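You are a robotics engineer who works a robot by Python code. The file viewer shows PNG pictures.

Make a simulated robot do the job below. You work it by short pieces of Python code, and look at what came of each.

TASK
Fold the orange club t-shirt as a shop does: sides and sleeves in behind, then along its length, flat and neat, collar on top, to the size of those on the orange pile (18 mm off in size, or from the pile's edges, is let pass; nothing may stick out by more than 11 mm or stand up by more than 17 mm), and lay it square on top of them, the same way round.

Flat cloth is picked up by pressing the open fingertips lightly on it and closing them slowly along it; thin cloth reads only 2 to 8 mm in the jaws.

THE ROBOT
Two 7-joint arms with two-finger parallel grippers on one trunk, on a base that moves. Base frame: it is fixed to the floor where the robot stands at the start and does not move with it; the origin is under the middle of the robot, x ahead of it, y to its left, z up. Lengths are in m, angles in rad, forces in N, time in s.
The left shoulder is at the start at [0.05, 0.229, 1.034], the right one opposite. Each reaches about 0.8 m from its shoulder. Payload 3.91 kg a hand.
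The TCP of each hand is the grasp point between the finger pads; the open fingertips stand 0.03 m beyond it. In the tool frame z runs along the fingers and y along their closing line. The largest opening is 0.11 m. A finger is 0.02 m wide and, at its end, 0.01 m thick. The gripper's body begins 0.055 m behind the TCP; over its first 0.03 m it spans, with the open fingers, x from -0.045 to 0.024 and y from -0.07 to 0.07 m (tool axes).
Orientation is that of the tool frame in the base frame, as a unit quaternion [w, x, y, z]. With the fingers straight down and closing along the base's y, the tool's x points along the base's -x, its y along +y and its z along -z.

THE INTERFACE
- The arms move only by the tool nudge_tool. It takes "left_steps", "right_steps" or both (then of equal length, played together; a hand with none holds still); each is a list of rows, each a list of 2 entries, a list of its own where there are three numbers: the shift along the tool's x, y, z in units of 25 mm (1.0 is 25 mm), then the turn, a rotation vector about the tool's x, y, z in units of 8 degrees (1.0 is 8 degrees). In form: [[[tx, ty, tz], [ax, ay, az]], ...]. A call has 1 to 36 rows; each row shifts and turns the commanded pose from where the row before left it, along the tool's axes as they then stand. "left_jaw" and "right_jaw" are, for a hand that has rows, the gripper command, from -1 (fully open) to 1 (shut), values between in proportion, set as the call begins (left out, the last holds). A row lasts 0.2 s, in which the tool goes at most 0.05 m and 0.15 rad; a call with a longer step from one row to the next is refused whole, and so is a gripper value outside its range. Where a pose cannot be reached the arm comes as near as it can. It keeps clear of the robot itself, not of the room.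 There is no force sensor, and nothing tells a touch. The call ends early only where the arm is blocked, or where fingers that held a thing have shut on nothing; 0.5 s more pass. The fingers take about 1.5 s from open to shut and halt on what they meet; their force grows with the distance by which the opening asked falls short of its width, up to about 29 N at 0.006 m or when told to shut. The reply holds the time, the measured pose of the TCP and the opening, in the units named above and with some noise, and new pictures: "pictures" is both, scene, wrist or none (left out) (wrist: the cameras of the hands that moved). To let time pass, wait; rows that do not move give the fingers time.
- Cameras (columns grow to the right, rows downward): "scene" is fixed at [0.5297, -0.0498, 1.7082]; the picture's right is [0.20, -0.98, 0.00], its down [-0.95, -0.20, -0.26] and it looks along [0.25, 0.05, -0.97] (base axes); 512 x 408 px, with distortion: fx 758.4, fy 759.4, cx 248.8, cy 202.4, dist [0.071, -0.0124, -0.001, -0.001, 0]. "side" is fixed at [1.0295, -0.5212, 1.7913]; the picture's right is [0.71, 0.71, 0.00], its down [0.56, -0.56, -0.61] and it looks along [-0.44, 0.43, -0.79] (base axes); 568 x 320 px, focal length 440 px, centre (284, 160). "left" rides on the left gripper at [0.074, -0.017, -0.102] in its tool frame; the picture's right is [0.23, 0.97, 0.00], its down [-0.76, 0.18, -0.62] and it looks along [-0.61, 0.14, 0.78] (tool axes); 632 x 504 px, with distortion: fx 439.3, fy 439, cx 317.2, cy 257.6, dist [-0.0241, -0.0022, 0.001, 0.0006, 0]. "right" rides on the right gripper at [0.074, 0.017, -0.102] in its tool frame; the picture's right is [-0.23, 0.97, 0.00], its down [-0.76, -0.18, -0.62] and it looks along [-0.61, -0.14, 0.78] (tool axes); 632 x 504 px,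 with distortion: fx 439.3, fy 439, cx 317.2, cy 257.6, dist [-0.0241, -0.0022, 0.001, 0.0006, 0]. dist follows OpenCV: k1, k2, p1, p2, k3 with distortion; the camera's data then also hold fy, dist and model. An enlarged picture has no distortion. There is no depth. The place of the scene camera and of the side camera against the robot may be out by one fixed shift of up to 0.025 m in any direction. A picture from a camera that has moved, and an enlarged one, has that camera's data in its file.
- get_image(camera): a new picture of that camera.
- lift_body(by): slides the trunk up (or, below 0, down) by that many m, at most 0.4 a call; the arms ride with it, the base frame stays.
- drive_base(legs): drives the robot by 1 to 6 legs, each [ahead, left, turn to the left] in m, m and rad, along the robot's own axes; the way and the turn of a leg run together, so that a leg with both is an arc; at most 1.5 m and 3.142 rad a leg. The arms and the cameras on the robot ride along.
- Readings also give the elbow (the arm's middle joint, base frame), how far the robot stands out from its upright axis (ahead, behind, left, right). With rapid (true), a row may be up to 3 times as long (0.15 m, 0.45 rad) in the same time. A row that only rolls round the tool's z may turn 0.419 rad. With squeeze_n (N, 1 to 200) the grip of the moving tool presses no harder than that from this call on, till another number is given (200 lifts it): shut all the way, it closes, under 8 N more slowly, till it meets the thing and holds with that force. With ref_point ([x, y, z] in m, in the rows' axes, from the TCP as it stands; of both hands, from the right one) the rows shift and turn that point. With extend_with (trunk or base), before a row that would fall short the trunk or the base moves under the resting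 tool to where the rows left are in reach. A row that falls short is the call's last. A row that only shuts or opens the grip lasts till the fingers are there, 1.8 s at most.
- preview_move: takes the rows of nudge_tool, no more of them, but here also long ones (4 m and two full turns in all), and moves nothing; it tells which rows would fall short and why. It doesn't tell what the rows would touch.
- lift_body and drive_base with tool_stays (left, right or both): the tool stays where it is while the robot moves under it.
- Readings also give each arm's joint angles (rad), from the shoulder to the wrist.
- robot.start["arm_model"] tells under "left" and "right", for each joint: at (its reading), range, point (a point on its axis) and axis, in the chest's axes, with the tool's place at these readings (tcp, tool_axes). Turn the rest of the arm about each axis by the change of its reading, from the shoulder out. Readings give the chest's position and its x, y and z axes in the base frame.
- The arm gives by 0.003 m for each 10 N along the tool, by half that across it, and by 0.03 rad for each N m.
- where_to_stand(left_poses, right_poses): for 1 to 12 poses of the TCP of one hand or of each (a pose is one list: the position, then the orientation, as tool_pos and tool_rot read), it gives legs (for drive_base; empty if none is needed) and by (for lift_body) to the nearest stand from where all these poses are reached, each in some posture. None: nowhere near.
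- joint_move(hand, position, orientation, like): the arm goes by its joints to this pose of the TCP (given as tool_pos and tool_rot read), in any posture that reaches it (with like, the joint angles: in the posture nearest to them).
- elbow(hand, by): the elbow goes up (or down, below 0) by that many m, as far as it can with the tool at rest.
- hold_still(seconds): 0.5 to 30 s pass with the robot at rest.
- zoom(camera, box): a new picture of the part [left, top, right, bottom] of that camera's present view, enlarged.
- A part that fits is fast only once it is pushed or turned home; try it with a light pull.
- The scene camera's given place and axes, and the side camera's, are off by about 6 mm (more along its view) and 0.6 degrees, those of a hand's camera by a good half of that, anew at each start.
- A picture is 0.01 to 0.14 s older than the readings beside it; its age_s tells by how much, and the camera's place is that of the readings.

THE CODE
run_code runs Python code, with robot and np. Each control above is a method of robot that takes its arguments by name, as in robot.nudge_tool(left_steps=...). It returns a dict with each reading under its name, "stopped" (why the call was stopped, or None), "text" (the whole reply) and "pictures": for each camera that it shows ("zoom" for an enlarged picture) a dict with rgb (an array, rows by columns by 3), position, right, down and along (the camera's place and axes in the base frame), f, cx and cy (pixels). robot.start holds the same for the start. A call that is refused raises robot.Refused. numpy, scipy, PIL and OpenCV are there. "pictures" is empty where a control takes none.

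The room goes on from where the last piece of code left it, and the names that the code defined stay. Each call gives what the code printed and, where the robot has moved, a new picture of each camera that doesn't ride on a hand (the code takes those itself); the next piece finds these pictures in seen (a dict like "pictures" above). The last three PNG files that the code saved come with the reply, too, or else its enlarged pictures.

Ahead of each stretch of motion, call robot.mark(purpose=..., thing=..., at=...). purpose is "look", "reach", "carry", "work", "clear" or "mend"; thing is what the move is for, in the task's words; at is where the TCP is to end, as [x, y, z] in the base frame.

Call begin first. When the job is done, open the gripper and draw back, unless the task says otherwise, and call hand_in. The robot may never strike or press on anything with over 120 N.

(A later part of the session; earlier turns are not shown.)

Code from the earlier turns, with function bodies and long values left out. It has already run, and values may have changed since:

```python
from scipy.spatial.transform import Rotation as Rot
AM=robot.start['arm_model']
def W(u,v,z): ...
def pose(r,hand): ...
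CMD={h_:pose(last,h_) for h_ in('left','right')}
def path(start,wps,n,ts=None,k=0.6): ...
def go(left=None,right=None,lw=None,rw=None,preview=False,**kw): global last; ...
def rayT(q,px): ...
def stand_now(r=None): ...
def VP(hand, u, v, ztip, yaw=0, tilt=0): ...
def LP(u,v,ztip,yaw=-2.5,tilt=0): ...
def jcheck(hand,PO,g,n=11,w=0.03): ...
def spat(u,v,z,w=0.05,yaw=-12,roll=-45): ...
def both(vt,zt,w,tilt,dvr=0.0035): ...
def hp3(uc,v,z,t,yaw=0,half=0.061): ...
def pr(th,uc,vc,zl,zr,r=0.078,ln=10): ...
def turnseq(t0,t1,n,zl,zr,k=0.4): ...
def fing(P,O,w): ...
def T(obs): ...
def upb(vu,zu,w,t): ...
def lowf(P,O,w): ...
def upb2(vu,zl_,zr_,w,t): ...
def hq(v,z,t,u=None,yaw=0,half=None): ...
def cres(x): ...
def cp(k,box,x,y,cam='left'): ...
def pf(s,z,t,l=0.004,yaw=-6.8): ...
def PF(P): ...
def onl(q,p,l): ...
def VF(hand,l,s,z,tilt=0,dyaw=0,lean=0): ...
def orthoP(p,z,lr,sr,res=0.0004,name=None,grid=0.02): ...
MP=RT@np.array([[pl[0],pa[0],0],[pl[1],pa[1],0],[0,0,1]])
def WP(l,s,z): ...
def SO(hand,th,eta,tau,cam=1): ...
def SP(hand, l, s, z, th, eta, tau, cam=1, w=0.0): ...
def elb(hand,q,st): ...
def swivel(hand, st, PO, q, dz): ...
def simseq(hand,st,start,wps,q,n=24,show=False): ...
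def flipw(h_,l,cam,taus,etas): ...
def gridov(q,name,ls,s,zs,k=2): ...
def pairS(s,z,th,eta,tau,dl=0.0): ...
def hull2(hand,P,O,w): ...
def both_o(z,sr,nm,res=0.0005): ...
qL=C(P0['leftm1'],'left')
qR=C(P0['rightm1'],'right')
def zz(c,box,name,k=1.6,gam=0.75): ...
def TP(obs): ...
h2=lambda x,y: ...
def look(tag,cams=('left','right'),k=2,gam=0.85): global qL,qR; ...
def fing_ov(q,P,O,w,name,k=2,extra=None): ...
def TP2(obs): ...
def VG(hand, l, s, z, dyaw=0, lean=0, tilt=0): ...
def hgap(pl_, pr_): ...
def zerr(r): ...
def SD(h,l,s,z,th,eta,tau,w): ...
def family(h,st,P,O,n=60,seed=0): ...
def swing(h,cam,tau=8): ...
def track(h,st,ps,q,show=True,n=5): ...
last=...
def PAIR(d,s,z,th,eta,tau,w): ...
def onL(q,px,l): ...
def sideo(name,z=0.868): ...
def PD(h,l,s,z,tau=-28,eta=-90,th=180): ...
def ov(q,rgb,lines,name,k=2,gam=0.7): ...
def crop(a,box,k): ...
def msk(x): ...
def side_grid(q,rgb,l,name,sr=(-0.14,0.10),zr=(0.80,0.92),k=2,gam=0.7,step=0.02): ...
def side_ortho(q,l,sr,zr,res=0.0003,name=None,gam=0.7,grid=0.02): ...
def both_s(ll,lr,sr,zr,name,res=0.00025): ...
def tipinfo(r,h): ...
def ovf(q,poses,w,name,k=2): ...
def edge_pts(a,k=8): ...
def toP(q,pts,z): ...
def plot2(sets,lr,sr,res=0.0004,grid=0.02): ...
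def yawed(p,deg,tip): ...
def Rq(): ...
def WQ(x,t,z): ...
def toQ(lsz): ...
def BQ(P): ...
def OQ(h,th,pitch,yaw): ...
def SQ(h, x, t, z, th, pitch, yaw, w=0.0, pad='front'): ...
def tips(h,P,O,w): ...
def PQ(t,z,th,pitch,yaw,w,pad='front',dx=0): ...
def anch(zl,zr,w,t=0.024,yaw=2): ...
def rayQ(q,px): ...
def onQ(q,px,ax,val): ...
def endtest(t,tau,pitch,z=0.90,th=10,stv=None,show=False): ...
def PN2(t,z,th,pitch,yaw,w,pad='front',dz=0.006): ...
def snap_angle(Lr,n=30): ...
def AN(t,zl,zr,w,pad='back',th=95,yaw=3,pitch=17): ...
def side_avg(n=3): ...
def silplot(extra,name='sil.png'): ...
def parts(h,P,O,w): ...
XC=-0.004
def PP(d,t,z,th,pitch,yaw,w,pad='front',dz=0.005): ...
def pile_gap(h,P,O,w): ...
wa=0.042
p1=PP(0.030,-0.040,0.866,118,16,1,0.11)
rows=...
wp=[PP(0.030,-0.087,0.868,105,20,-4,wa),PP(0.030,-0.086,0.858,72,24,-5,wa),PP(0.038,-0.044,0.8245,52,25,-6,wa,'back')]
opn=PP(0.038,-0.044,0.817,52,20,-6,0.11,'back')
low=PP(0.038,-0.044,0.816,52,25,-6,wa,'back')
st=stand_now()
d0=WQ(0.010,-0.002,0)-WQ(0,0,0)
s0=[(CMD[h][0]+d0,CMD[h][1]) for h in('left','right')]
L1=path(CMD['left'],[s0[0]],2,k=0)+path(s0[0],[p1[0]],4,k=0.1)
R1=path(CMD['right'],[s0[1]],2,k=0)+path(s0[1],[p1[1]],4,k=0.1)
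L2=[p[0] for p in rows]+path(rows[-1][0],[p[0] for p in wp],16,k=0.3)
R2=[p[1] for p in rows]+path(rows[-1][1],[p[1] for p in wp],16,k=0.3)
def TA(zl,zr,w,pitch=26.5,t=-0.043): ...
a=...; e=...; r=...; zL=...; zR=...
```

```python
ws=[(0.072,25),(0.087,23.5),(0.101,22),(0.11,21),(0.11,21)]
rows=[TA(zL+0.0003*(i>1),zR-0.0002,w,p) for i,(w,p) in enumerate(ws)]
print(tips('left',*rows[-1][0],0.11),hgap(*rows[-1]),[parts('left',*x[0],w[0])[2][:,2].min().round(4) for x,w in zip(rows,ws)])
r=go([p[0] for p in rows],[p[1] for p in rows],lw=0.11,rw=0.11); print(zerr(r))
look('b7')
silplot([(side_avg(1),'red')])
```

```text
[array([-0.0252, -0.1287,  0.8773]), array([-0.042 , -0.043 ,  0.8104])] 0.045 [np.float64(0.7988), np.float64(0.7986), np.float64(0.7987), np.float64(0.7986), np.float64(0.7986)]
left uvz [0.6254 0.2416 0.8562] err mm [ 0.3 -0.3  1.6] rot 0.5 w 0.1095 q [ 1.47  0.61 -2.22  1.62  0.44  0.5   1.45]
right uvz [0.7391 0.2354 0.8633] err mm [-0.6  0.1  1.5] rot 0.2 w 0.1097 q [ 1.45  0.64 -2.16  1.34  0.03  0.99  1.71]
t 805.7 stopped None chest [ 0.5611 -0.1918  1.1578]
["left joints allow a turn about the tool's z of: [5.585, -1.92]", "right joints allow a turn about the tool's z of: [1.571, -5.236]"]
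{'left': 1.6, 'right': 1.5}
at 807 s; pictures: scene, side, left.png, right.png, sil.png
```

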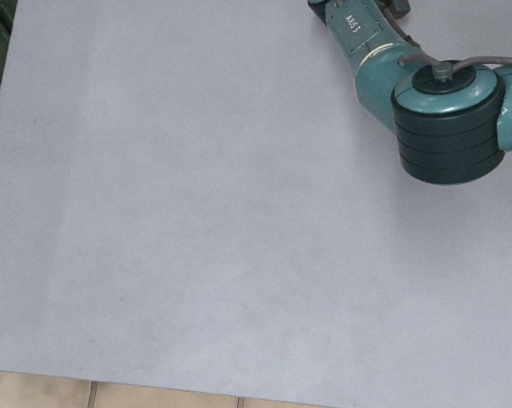

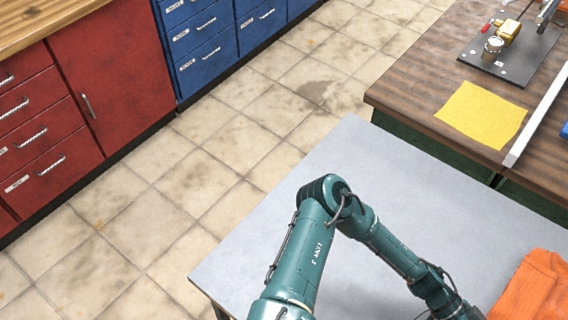

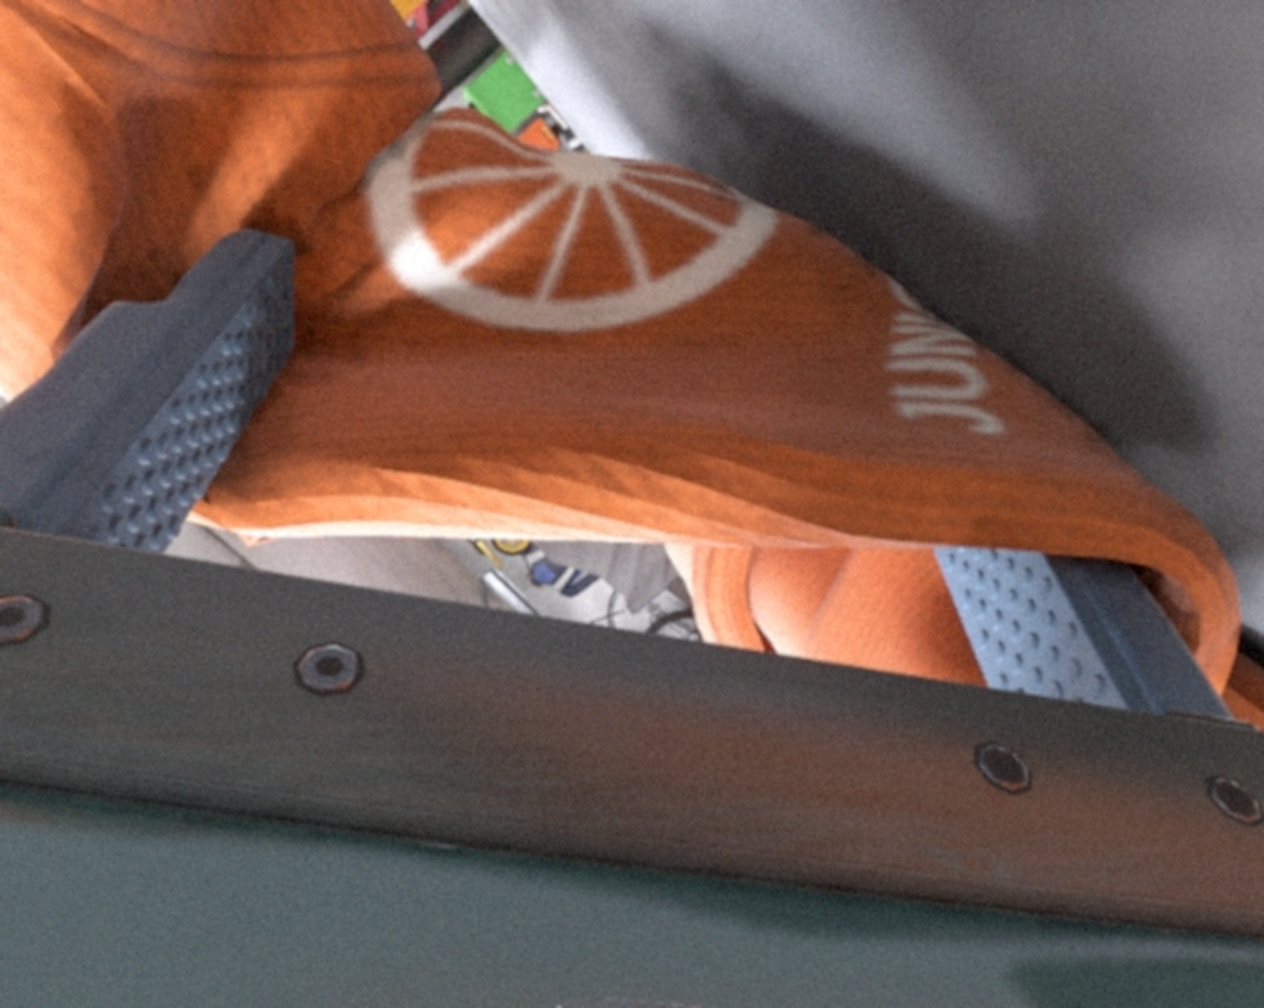

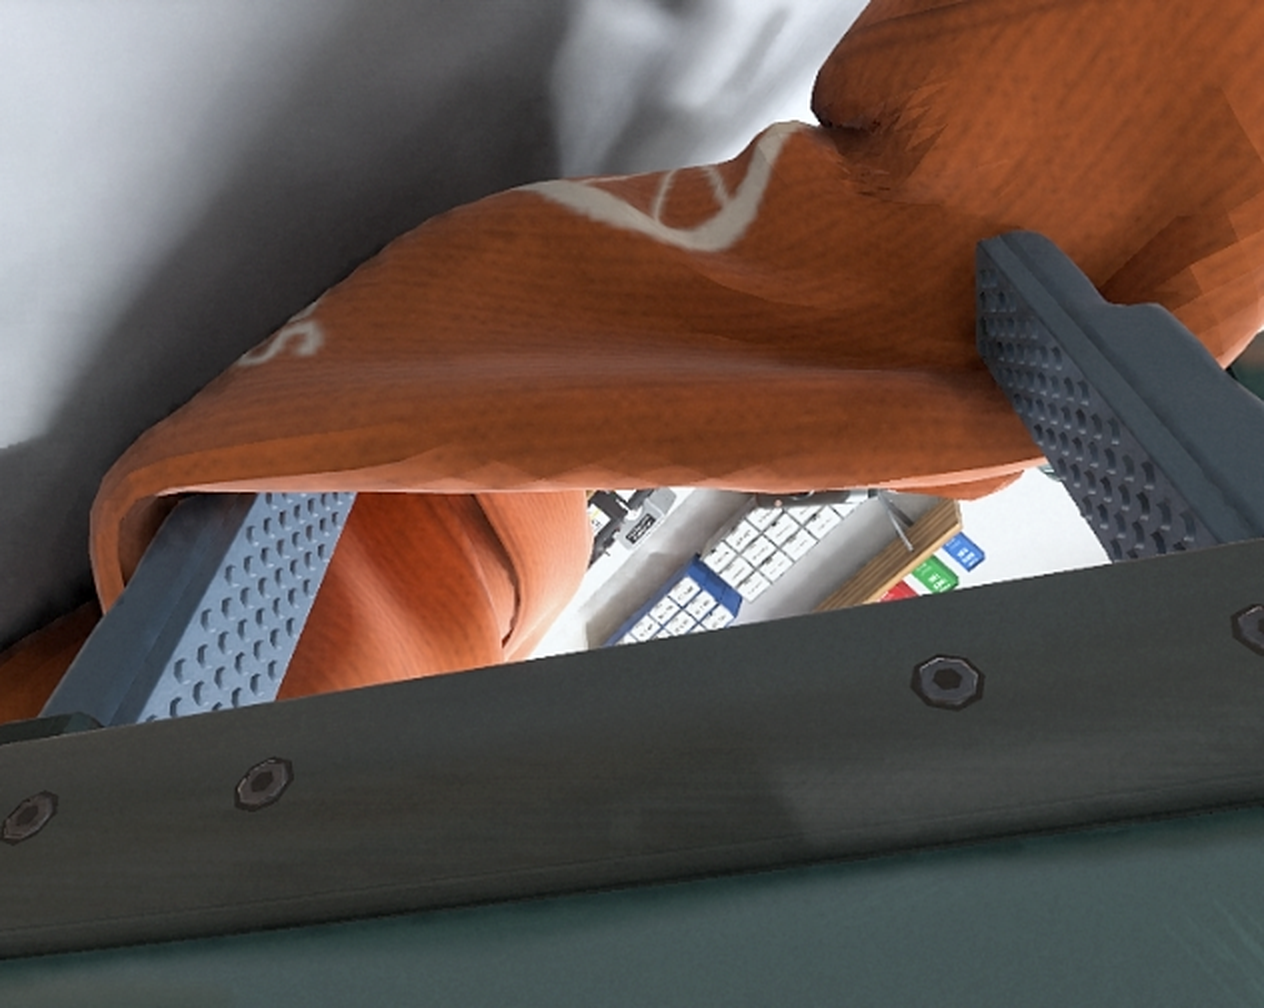

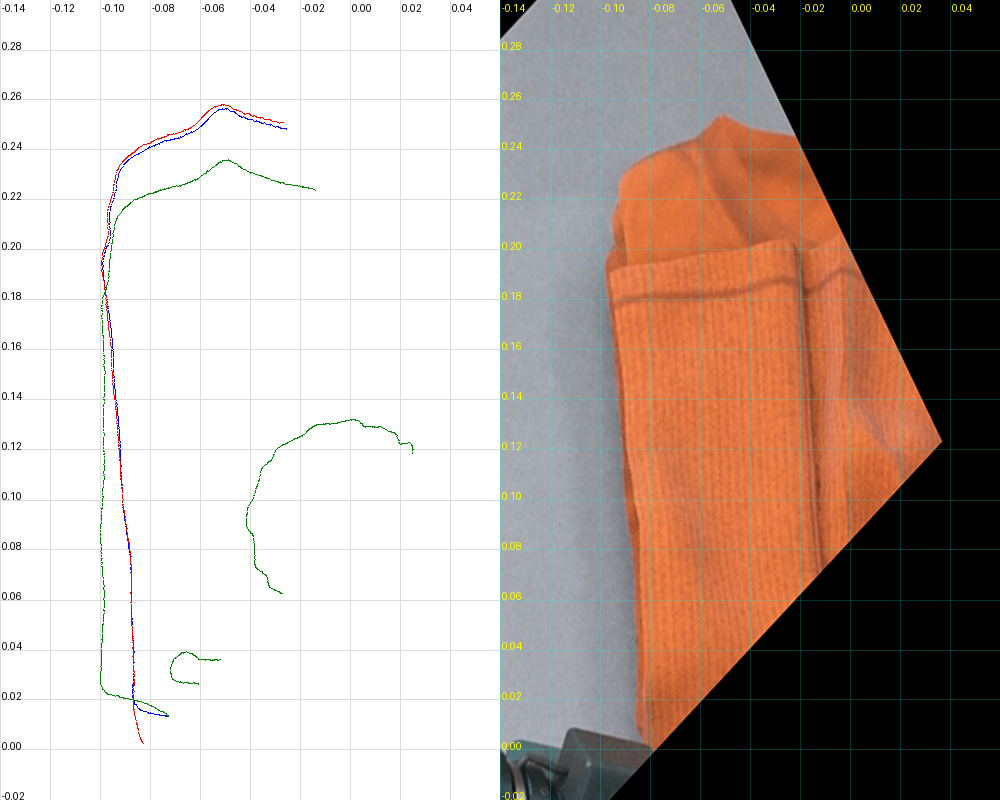

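```python
def toolray(h,q,px):
    P,O=pose(last,h); a,d=rayT(q,px); A=W(*a); B=W(*(a+d)); return O.T@(A-P),O.T@(B-A)
def ontool(h,q,px,ax,val):
    a,d=toolray(h,q,px); return (a+d*(val-a[ax])/d[ax]).round(4)
def oncloth(h,q,px,sag=0.0):
    # plane through the near pad's collar-side edge and the far finger's lower edge
    a,d=toolray(h,q,px); sg=-1 if h=='left' else 1
    n=np.array([1,sg*0.02/0.11,0]); k=(sag-a@n)/(d@n); return (a+k*d).round(4)
print('left  (near pad at y=-0.055)')
for nm,px,sag in(('ring',(560,329),0.006),('J',(950,430),0.002),('edge near',(200,515),-0.003),('edge mid',(600,540),-0.003),('edge far',(940,545),-0.003),('ringtop',(372,200),0.012)): print(nm,oncloth('left',qL,h2(*px),sag))
print('right (near pad at y=+0.055)')
for nm,px,sag in(('ring',(712,249),0.012),('S',(280,362),0.002),('edge near',(1040,462),-0.003),('edge mid',(650,488),-0.003),('edge far',(350,490),-0.003)): print(nm,oncloth('right',qR,h2(*px),sag))
print('hub',toQ(TP2([(qL,h2(580,168)),(qR,h2(690,150))])[0]))
zz('left',[0,0,260,210],'lz.png',1.6,0.6); zz('right',[372,0,632,210],'rz.png',1.6,0.6)
```

```text
left  (near pad at y=-0.055)
ring [ 0.0039 -0.0116  0.0291]
J [0.0109 0.0489 0.0095]
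edge near [-0.013  -0.0548 -0.0119]
edge mid [-0.0034 -0.002  -0.0139]
edge far [ 0.0049  0.0436 -0.0121]
ringtop [ 0.0026 -0.0516  0.0691]
right (near pad at y=+0.055)
ring [0.0093 0.0146 0.0518]
S [ 0.0136 -0.0639  0.0359]
edge near [-0.0131  0.0557  0.002 ]
edge mid [-0.0029 -0.0007  0.    ]
edge far [ 0.0052 -0.0454  0.0031]
hub [-0.01951665 -0.11292874  0.8292    ]
lz.png (1011, 806)
rz.png (1011, 806)
at 807 s; pictures: lz.png, rz.png
```

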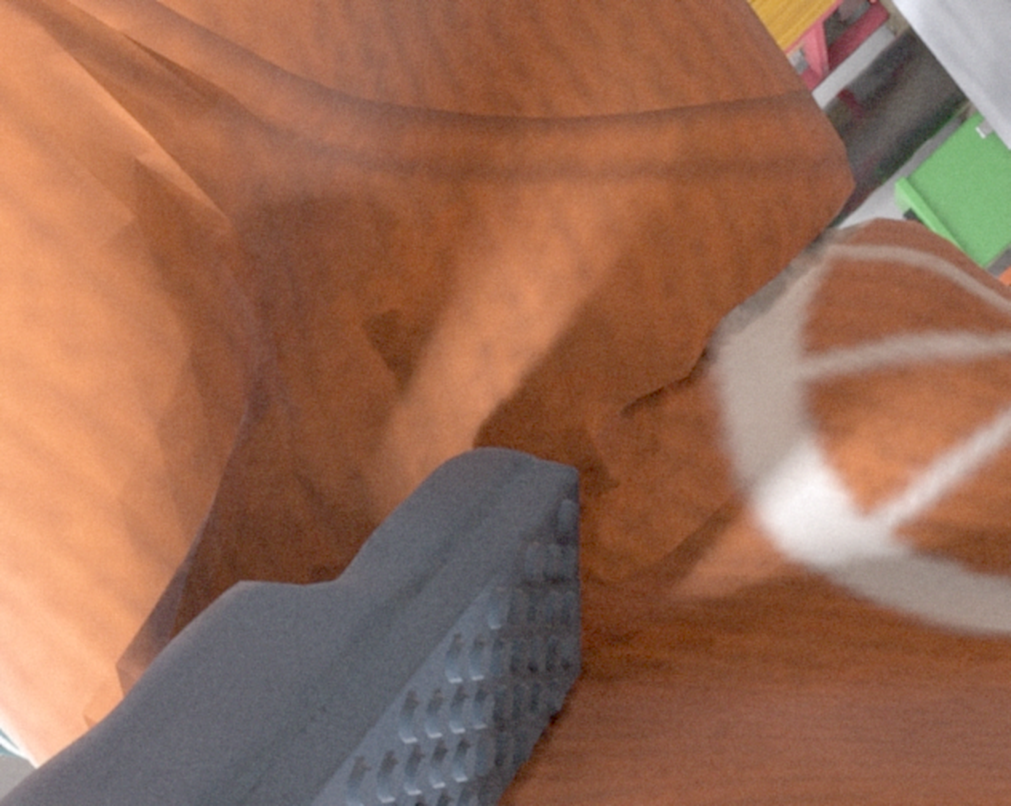

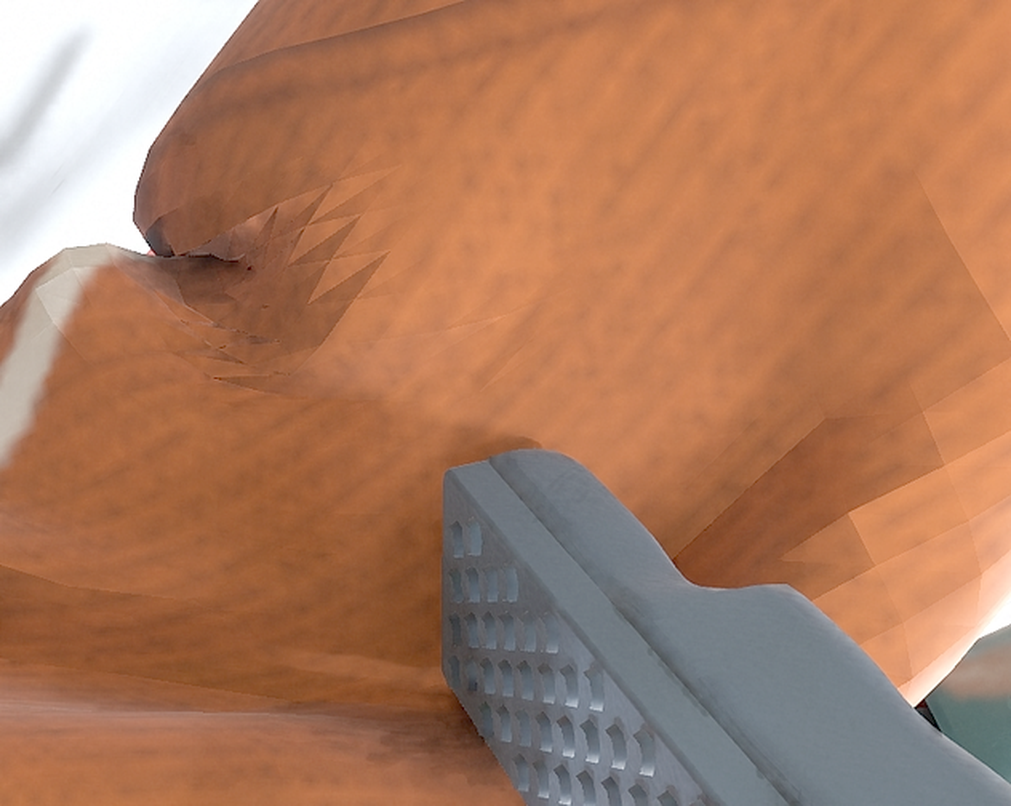

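```python
def P2(xl,xr,t,z,th,pitch,yaw,w,pad='front',dz=0.006,dt=0.0): return SQ('left',xl,t-dt/2,z,th,pitch,yaw,w,pad),SQ('right',xr,t+dt/2,z+dz,th,pitch,yaw,w,pad)
wp=[P2(-0.0255,0.018,-0.133,0.890,92,14,-6,0.11),P2(-0.028,0.027,-0.143,0.903,135,7,-7,0.11),P2(-0.038,0.046,-0.150,0.912,176,3,-8,0.11)]
L=path(CMD['left'],[p[0] for p in wp],19,k=0.35); R=path(CMD['right'],[p[1] for p in wp],19,k=0.35)
print(min(hgap(a,b) for a,b in zip(L,R)),min(pile_gap('left',*a,0.11)[0] for a in L),min(pile_gap('left',*a,0.11)[1] for a in L[1:]))
print([round(max((Rot.from_matrix(a[1]).inv()*Rot.from_matrix(b[1])).magnitude() for a,b in zip(X,X[1:])),3) for X in(L,R)])
pv=go(L,R,preview=True); assert 'every row' in pv['text']
robot.mark(purpose='mend',thing='orange club t-shirt',at=[float(x) for x in wp[-1][1][0]])
r=go(L,R)
look('b8')
```

```text
0.021 0.003 0.816
[0.139, 0.14]
every row is in reach
left uvz [0.6191 0.1841 0.9678] err mm [ 0.3  1.  -0.5] rot 0.2 w 0.11 q [ 1.02  0.89 -1.51  1.95 -0.18  0.5  -0.26]
right uvz [0.7548 0.1752 0.9746] err mm [-0.3  0.   0.3] rot 0.2 w 0.11 q [ 1.1   0.97 -1.49  1.66 -0.22  1.14 -0.21]
t 810.8 stopped None chest [ 0.5611 -0.1914  1.1583]
["left joints allow a turn about the tool's z of: [3.491, -4.189]", "right joints allow a turn about the tool's z of: [3.665, -3.491]"]
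at 812 s; pictures: scene, side, left.png, right.png
```

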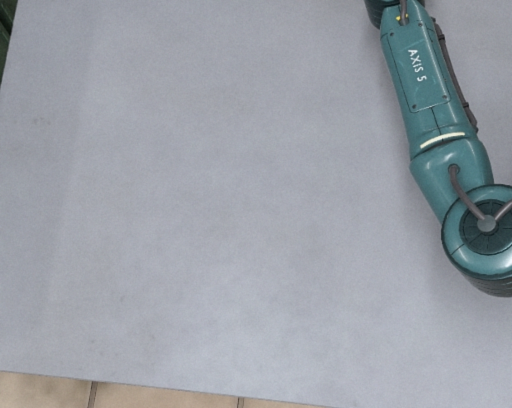

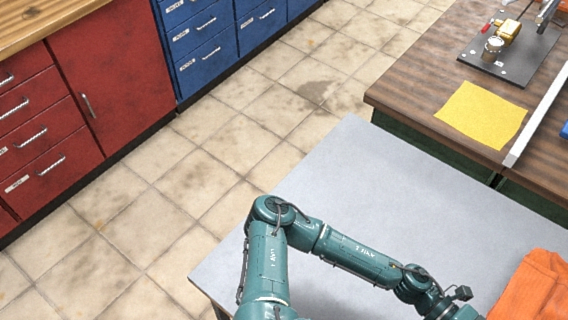

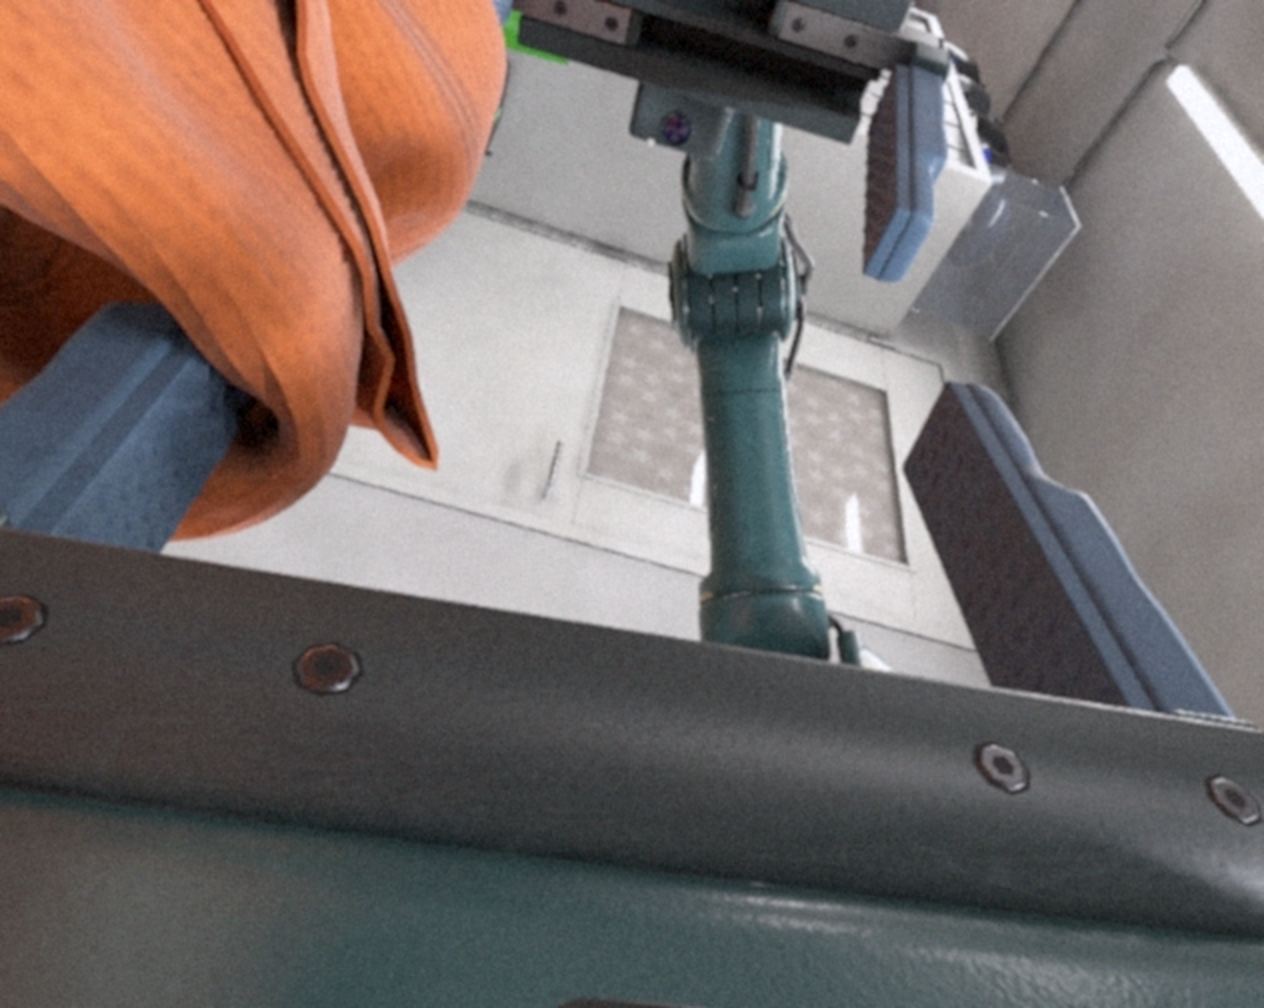

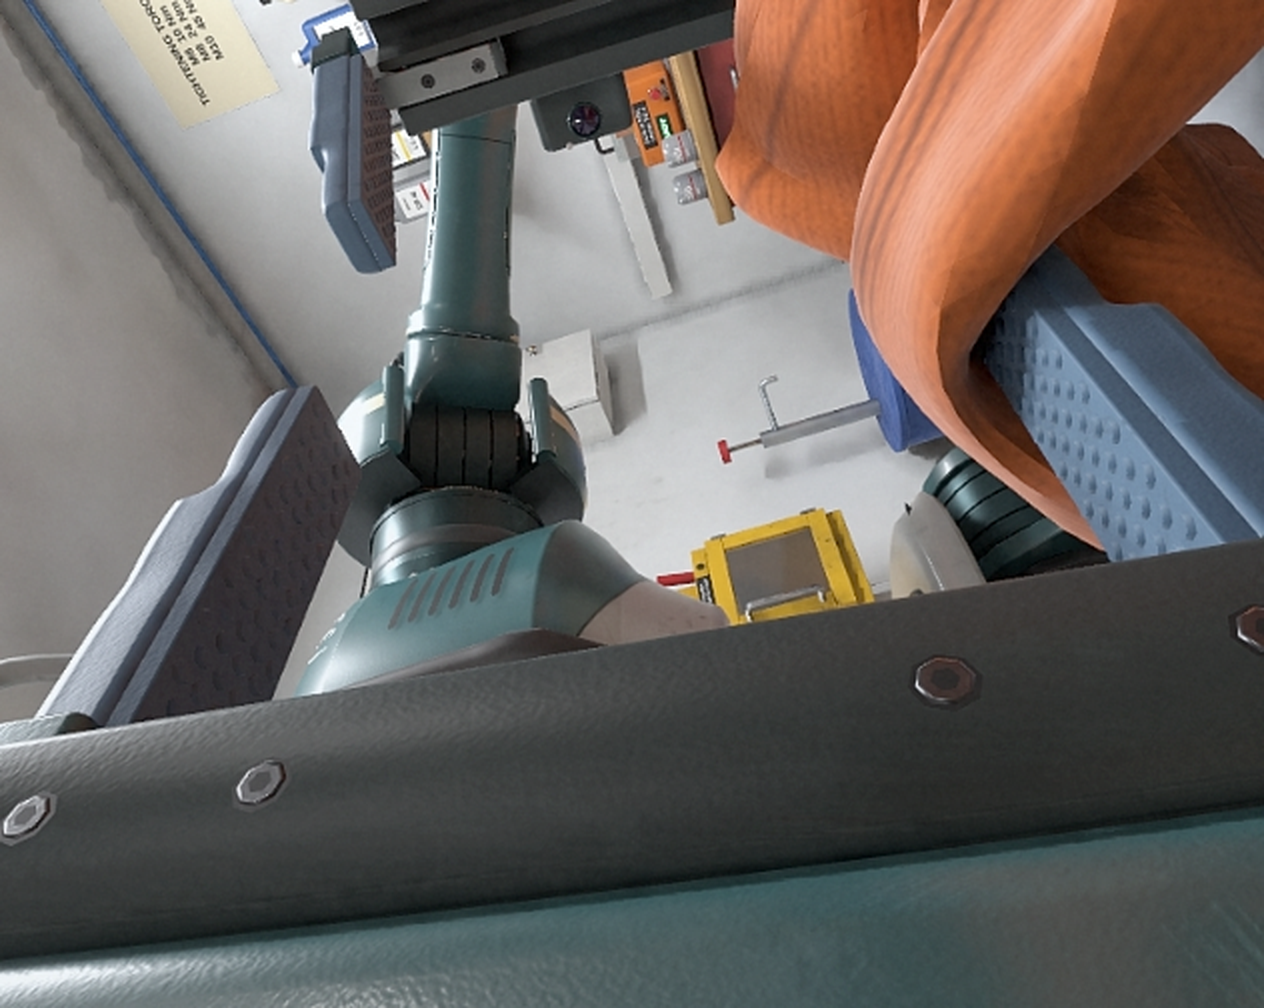

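```python
print('L edge hem side',ontool('left',qL,h2(205,355),0,0.012),' top',ontool('left',qL,h2(290,440),0,0.0),' collar side',ontool('left',qL,h2(170,540),0,-0.02))
print('L cuff tip',[ontool('left',qL,h2(436,466),0,x) for x in(0,-0.01,-0.02)],'cuff mid',ontool('left',qL,h2(375,290),0,0.008))
print('R edge hem side',ontool('right',qR,h2(1000,295),0,0.012),' top',ontool('right',qR,h2(950,380),0,0.0),' collar side',ontool('right',qR,h2(1100,548),0,-0.02))
print('cuff from R',toQ(TP2([(qL,h2(436,466)),(qR,h2(716,165))])[0]),TP2([(qL,h2(436,466)),(qR,h2(716,165))])[1])
for h in('left','right'): print(h,tips(h,*CMD[h],0.11))
```

```text
L edge hem side [ 0.012  -0.0517 -0.0108]  top [ 0.     -0.0428 -0.0083]  collar side [-0.02   -0.059  -0.0096]
L cuff tip [array([ 0.    , -0.0239, -0.0081]), array([-0.01  , -0.0253,  0.0053]), array([-0.02  , -0.0268,  0.0186])] cuff mid [ 0.008  -0.0393  0.0224]
R edge hem side [0.012  0.0534 0.0097]  top [0.     0.0464 0.0096]  collar side [-0.02    0.0615 -0.0097]
cuff from R [-0.05417244 -0.16139271  0.9447    ] [0.0025, 0.0025]
left [array([-0.038, -0.15 ,  0.912]), array([-0.0311, -0.1423,  1.0215])]
right [array([ 0.0391, -0.1423,  1.0275]), array([ 0.046, -0.15 ,  0.918])]
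at 812 s; pictures: none, as the robot has not moved
```

```python
wb=0.022
a=P2(-0.034,0.046,-0.135,0.928,174,9,-8,wb)
L=path(CMD['left'],[a[0]],6,k=0.2); R=path(CMD['right'],[a[1]],6,k=0.2)
r=go(L,R,lw=wb,rw=wb)
look('b9')
```

```text
left uvz [0.6224 0.1961 0.9431] err mm [ 0.1  1.  -0.4] rot 0.3 w 0.0225 q [ 1.11  0.86 -1.62  1.89 -0.25  0.48 -0.15]
right uvz [0.7567 0.1876 0.9493] err mm [-0.4  0.2 -0.2] rot 0.1 w 0.022 q [ 1.16  0.93 -1.57  1.59 -0.28  1.12 -0.16]
t 817.5 stopped None chest [ 0.5612 -0.1913  1.1588]
["left joints allow a turn about the tool's z of: [3.491, -4.189]", "right joints allow a turn about the tool's z of: [3.665, -3.316]"]
at 818 s; pictures: scene, side, left.png, right.png
```

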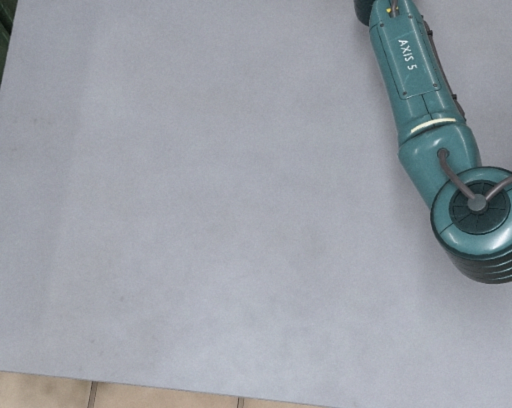

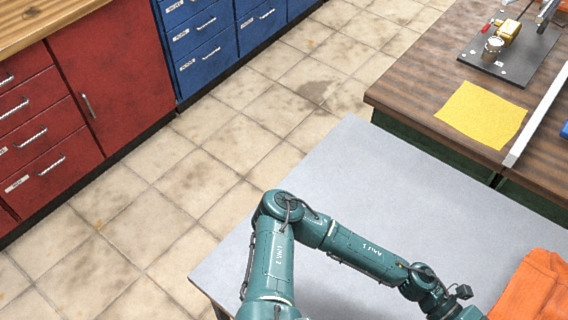

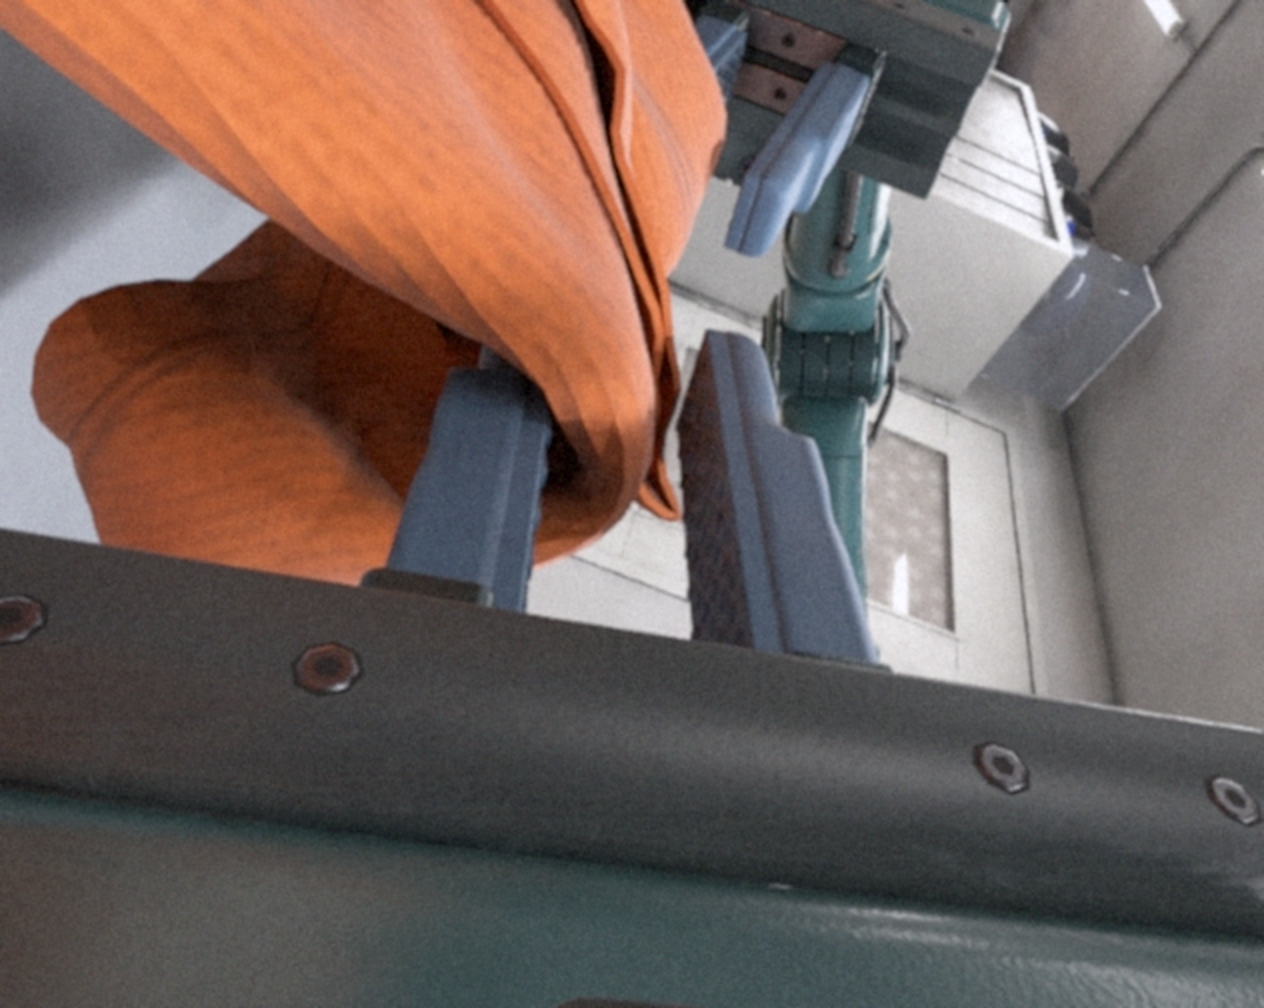

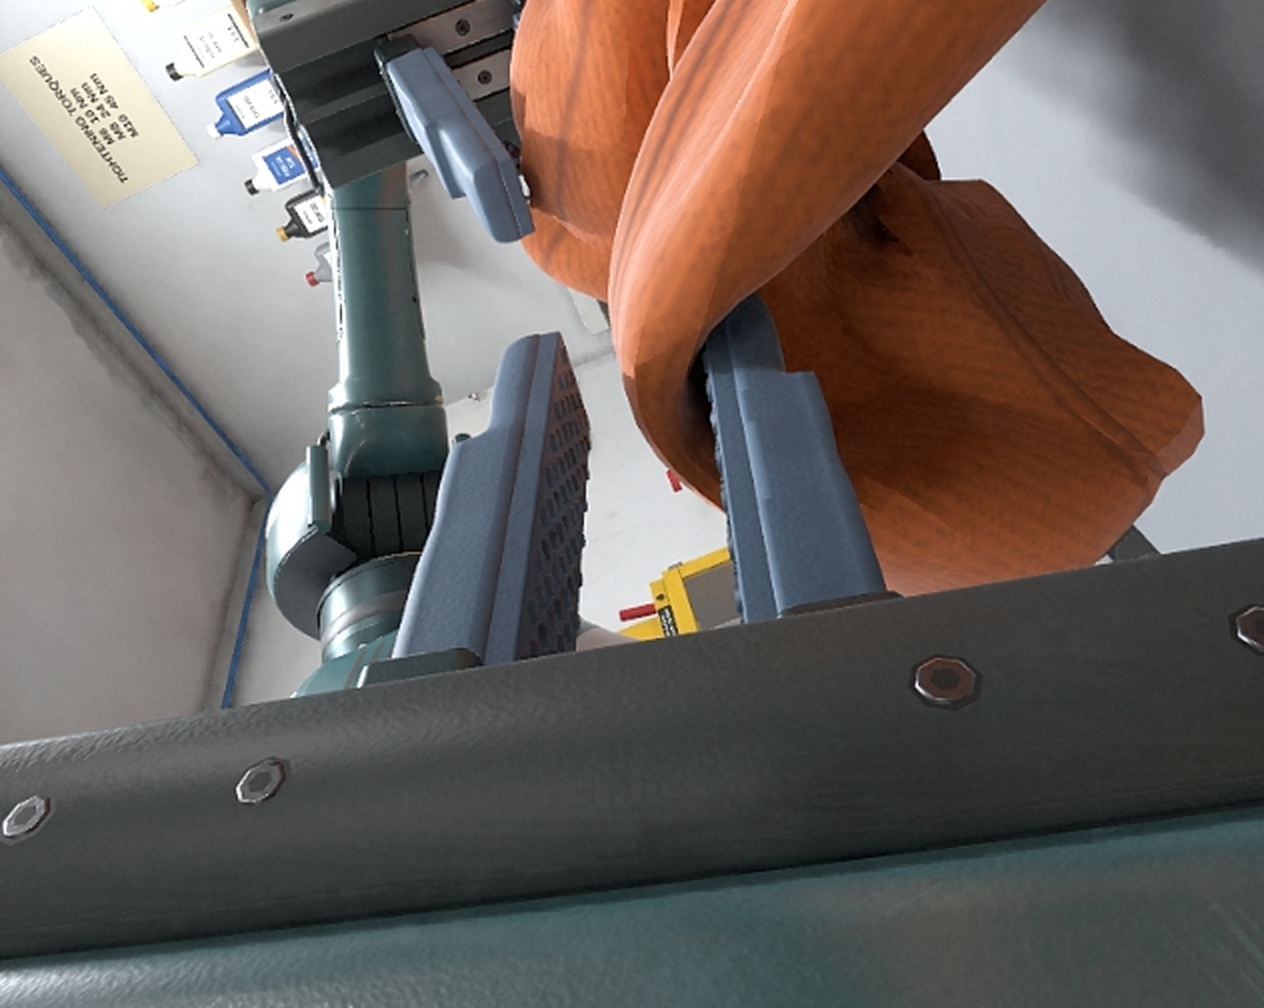

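```python
a=P2(-0.032,0.043,-0.133,0.930,174,9,-8,0.004)
r=go(path(CMD['left'],[a[0]],3,k=0)+[a[0]]*2,path(CMD['right'],[a[1]],3,k=0)+[a[1]]*2,lw=0.0,rw=0.0)
look('c0')
```

```text
left uvz [0.6229 0.1969 0.9357] err mm [ 0.1  0.8 -1. ] rot 0.1 w 0.0055 q [ 1.08  0.85 -1.61  1.87 -0.24  0.49 -0.18]
right uvz [0.7557 0.1888 0.9421] err mm [ 0.1  0.3 -0.6] rot 0.2 w 0.0038 q [ 1.14  0.92 -1.57  1.57 -0.28  1.12 -0.17]
t 819.1 stopped None chest [ 0.5611 -0.1913  1.1588]
["left joints allow a turn about the tool's z of: [3.491, -4.189]", "right joints allow a turn about the tool's z of: [3.665, -3.142]"]
at 820 s; pictures: scene, side, left.png, right.png
```

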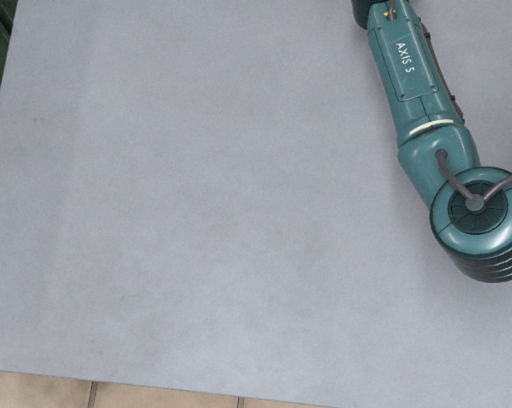

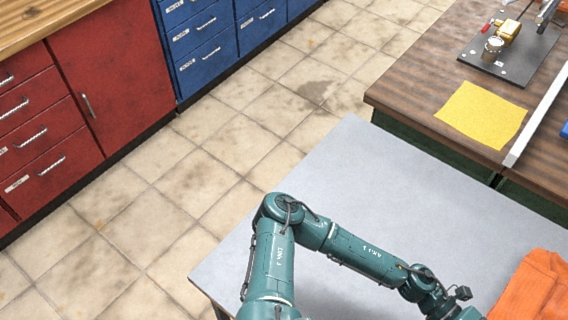

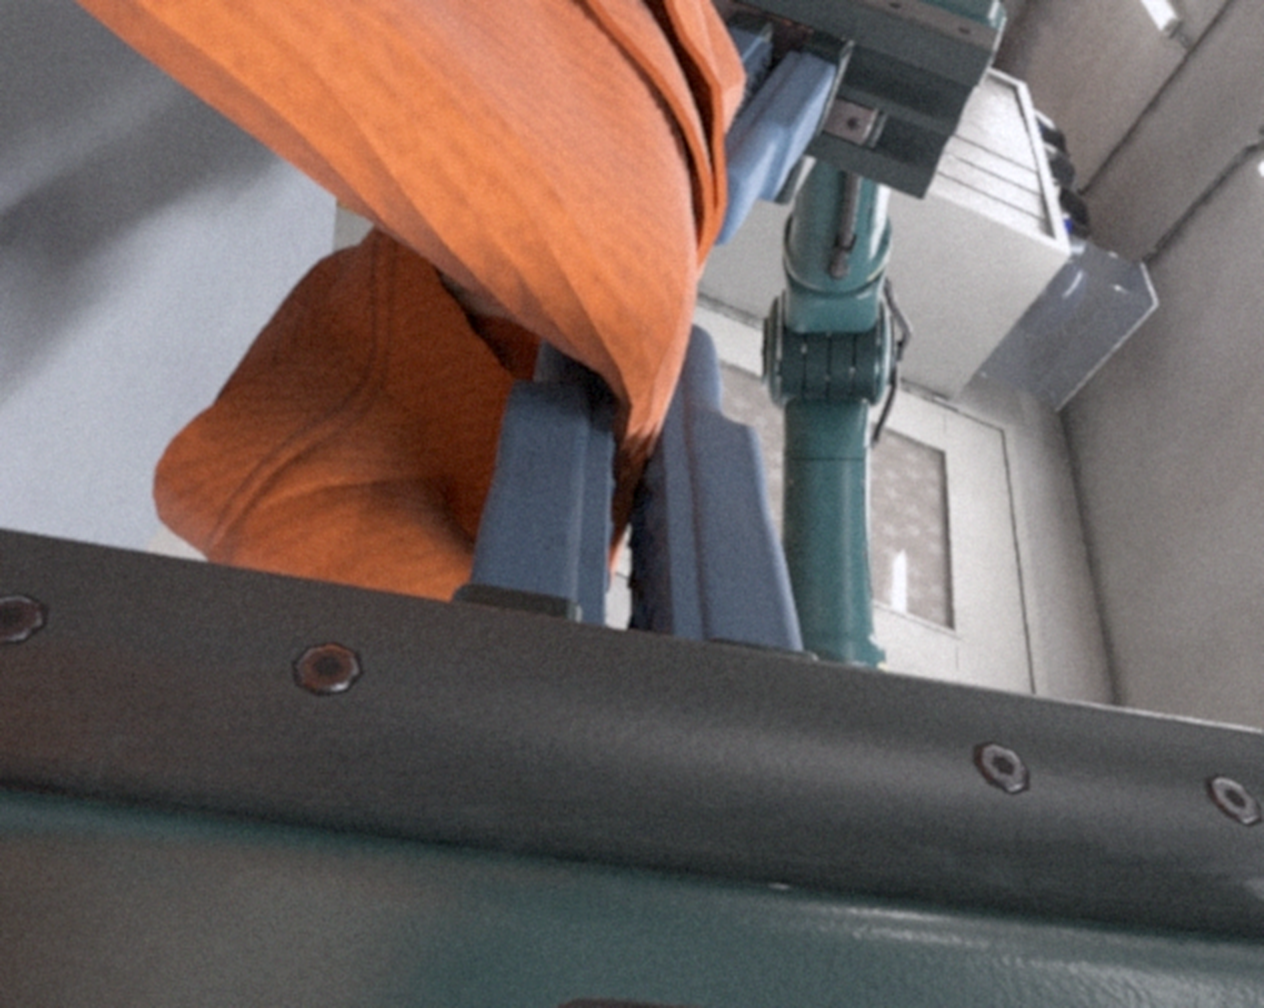

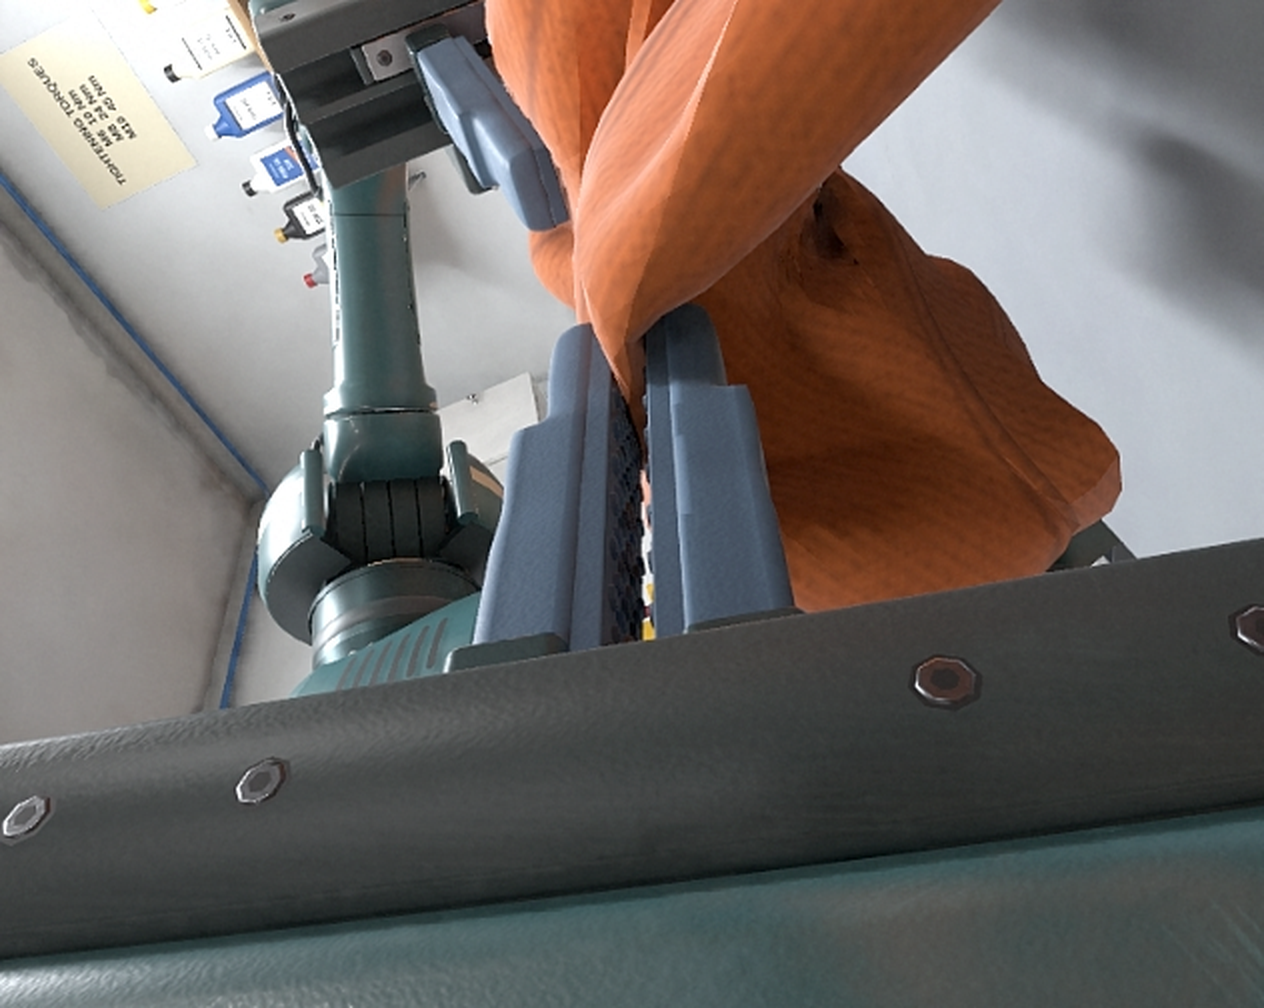

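```python
def SW(h,x,t,z,th,eta,tau):
    th,eta,tau=np.radians([th,eta,tau]); i=np.array([1 if h=='left' else -1,0,0.])
    et=np.array([0,np.cos(th),np.sin(th)]); en=np.array([0,-np.sin(th),np.cos(th)])
    f=np.cos(tau)*(np.cos(eta)*i-np.sin(eta)*en)+np.sin(tau)*et
    xx=-(et-(et@f)*f); xx/=np.linalg.norm(xx); O=MP@Rq()@np.c_[xx,np.cross(f,xx),f]
    return (WQ(x,t,z)-O[:,2]*0.03,O)
XM=0.005
def W2(gap,t,z,th,eta,tau,dz=0.006,dt=0.0,xm=None):
    xm=XM if xm is None else xm
    return SW('left',xm-gap/2,t-dt/2,z,th,eta,tau),SW('right',xm+gap/2,t+dt/2,z+dz,th,eta,tau)
print([tips(h,*CMD[h],0) for h in('left','right')], (Rot.from_matrix(CMD['left'][1]).inv()*Rot.from_matrix(W2(0.075,-0.133,0.932,174,-9,8)[0][1])).magnitude())
seq=[W2(0.095,-0.115,0.965,150,-7,8),W2(0.105,-0.06,1.008,112,-5,8),W2(0.105,0.0,1.02,70,-5,8),W2(0.105,0.06,1.01,25,-5,10),W2(0.105,0.09,0.995,-10,-5,10),W2(0.105,0.10,0.99,-33,-5,10),W2(0.105,0.13,0.95,10,4,12),W2(0.105,0.075,0.885,5,14,10),W2(0.105,0.12,0.872,5,16,13)]
st=stand_now()
for h,i in(('left',0),('right',1)):
    print(h,np.round(AM[h]['range'],2).tolist()); track(h,st,[CMD[h]]+[s[i] for s in seq],np.array(last[h+'_joint angles']))
pv=go([s[0] for s in seq],[s[1] for s in seq],preview=True)
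```

```text
[[array([-0.0317, -0.1328,  0.932 ]), array([-0.0317, -0.1328,  0.932 ])], [array([ 0.0427, -0.1328,  0.938 ]), array([ 0.0427, -0.1328,  0.938 ])]] 0.024164921958336257
left [[-1.15, 2.97], [-0.4, 2.57], [-2.57, 2.57], [0.03, 2.51], [-2.86, 2.86], [-2.01, 2.01], [-3.0, 3.0]]
     0.0 [ 1.13  0.86 -1.61  1.8  -0.04  0.65  0.1 ] elb [0.17 0.14 1.06]
     0.0 [ 1.24  0.81 -1.66  1.64  0.22  0.78  0.63] elb [0.18 0.16 1.08]
     0.0 [ 1.33  0.73 -1.76  1.46  0.45  0.85  1.24] elb [0.21 0.17 1.1 ]
     0.0 [ 1.39  0.64 -1.88  1.31  0.67  0.83  1.92] elb [0.23 0.19 1.11]
     0.0 [ 1.48  0.58 -2.03  1.24  0.78  0.8   2.51] elb [0.25 0.2  1.13]
     0.0 [ 1.56  0.54 -2.15  1.21  0.82  0.79  2.94] elb [0.26 0.2  1.15]
     0.0 [ 1.4   0.46 -2.03  0.95  0.67  0.85  2.27] elb [0.28 0.2  1.1 ]
     0.0 [ 1.42  0.53 -2.11  1.21  0.64  0.63  2.23] elb [0.26 0.2  1.11]
     0.0 [ 1.39  0.42 -2.14  0.98  0.64  0.69  2.31] elb [0.29 0.2  1.1 ]
right [[-1.15, 2.97], [-0.4, 2.57], [-2.57, 2.57], [0.03, 2.51], [-2.86, 2.86], [-2.01, 2.01], [-3.0, 3.0]]
     0.0 [ 1.21  0.87 -1.61  1.45 -0.14  1.27  0.19] elb [ 1.05 -0.03  1.08]
     0.0 [ 1.31  0.75 -1.69  1.24  0.08  1.37  0.82] elb [1.03 0.   1.09]
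     0.0 [ 1.36  0.6  -1.79  1.    0.28  1.42  1.51] elb [1.   0.04 1.1 ]
     0.0 [ 1.38  0.47 -1.9   0.77  0.44  1.39  2.27] elb [0.97 0.06 1.1 ]
     0.0 [ 1.41  0.38 -2.02  0.62  0.49  1.37  2.9 ] elb [0.95 0.08 1.1 ]
     0.043 [ 1.63  0.38 -2.52  0.94  0.96  1.26  2.95] elb [0.96 0.08 1.16]
     0.017 [ 1.31  0.13 -2.5   0.13  0.92  1.5   2.59] elb [0.88 0.1  1.06]
     0.0 [ 1.44  0.28 -2.52  0.62  0.74  1.29  2.42] elb [0.93 0.09 1.1 ]
     0.011 [ 1.25  0.12 -2.51  0.13  0.74  1.38  2.59] elb [0.88 0.09 1.05]
right hand would fall short: row 6, 7, 9 (row 6: joint 3, 7 at its end (1 is at the shoulder); short by 0.006 m and 0.192 rad; the last pose is in reach with the trunk moved by -0.05 m; with extend_with the robot looks for a place from which the rows are in reach)
at 820 s; pictures: scene, side
```

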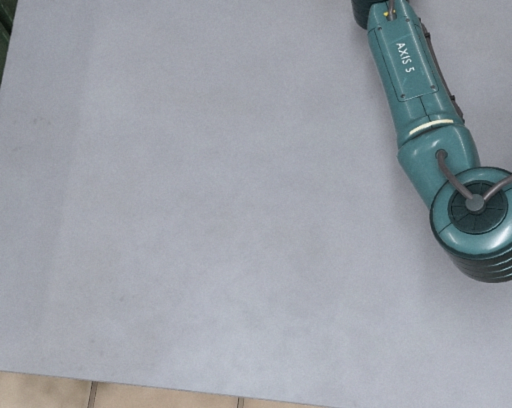

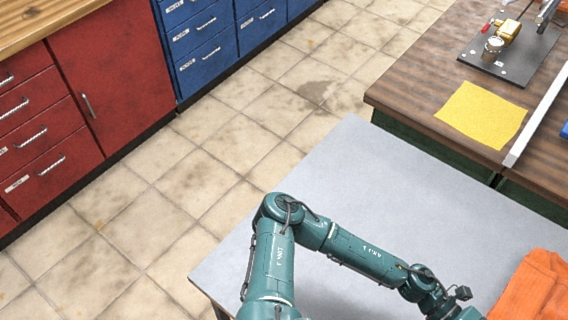

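```python
seq=[W2(0.096,-0.118,0.962,155,-7,6),W2(0.104,-0.075,1.000,122,-5,5),W2(0.105,-0.03,1.016,92,-4,5)]
L=path(CMD['left'],[s[0] for s in seq],14,k=0.4); R=path(CMD['right'],[s[1] for s in seq],14,k=0.4)
pv=go(L,R,preview=True); assert 'every row' in pv['text']
robot.mark(purpose='work',thing='orange club t-shirt',at=[float(x) for x in seq[-1][1][0]])
r=go(L,R)
look('c1')
zz('side',[440,200,568,320],'side_z.png',1.6)
```

```text
every row is in reach
left uvz [0.613  0.2982 1.0131] err mm [ 0.7  0.4 -0.4] rot 0.3 w 0.0053 q [ 1.32  0.78 -1.74  1.58  0.32  0.78  0.94]
right uvz [0.7766 0.2892 1.0192] err mm [-0.1  0.8 -0.3] rot 0.3 w 0.0038 q [ 1.36  0.7  -1.74  1.15  0.14  1.36  1.16]
t 823.0 stopped None chest [ 0.5614 -0.1915  1.1595]
["left joints allow a turn about the tool's z of: [4.887, -2.443]", "right joints allow a turn about the tool's z of: [2.094, -4.712]"]
side_z.png (908, 512)
at 824 s; pictures: scene, side, left.png, right.png, side_z.png
```

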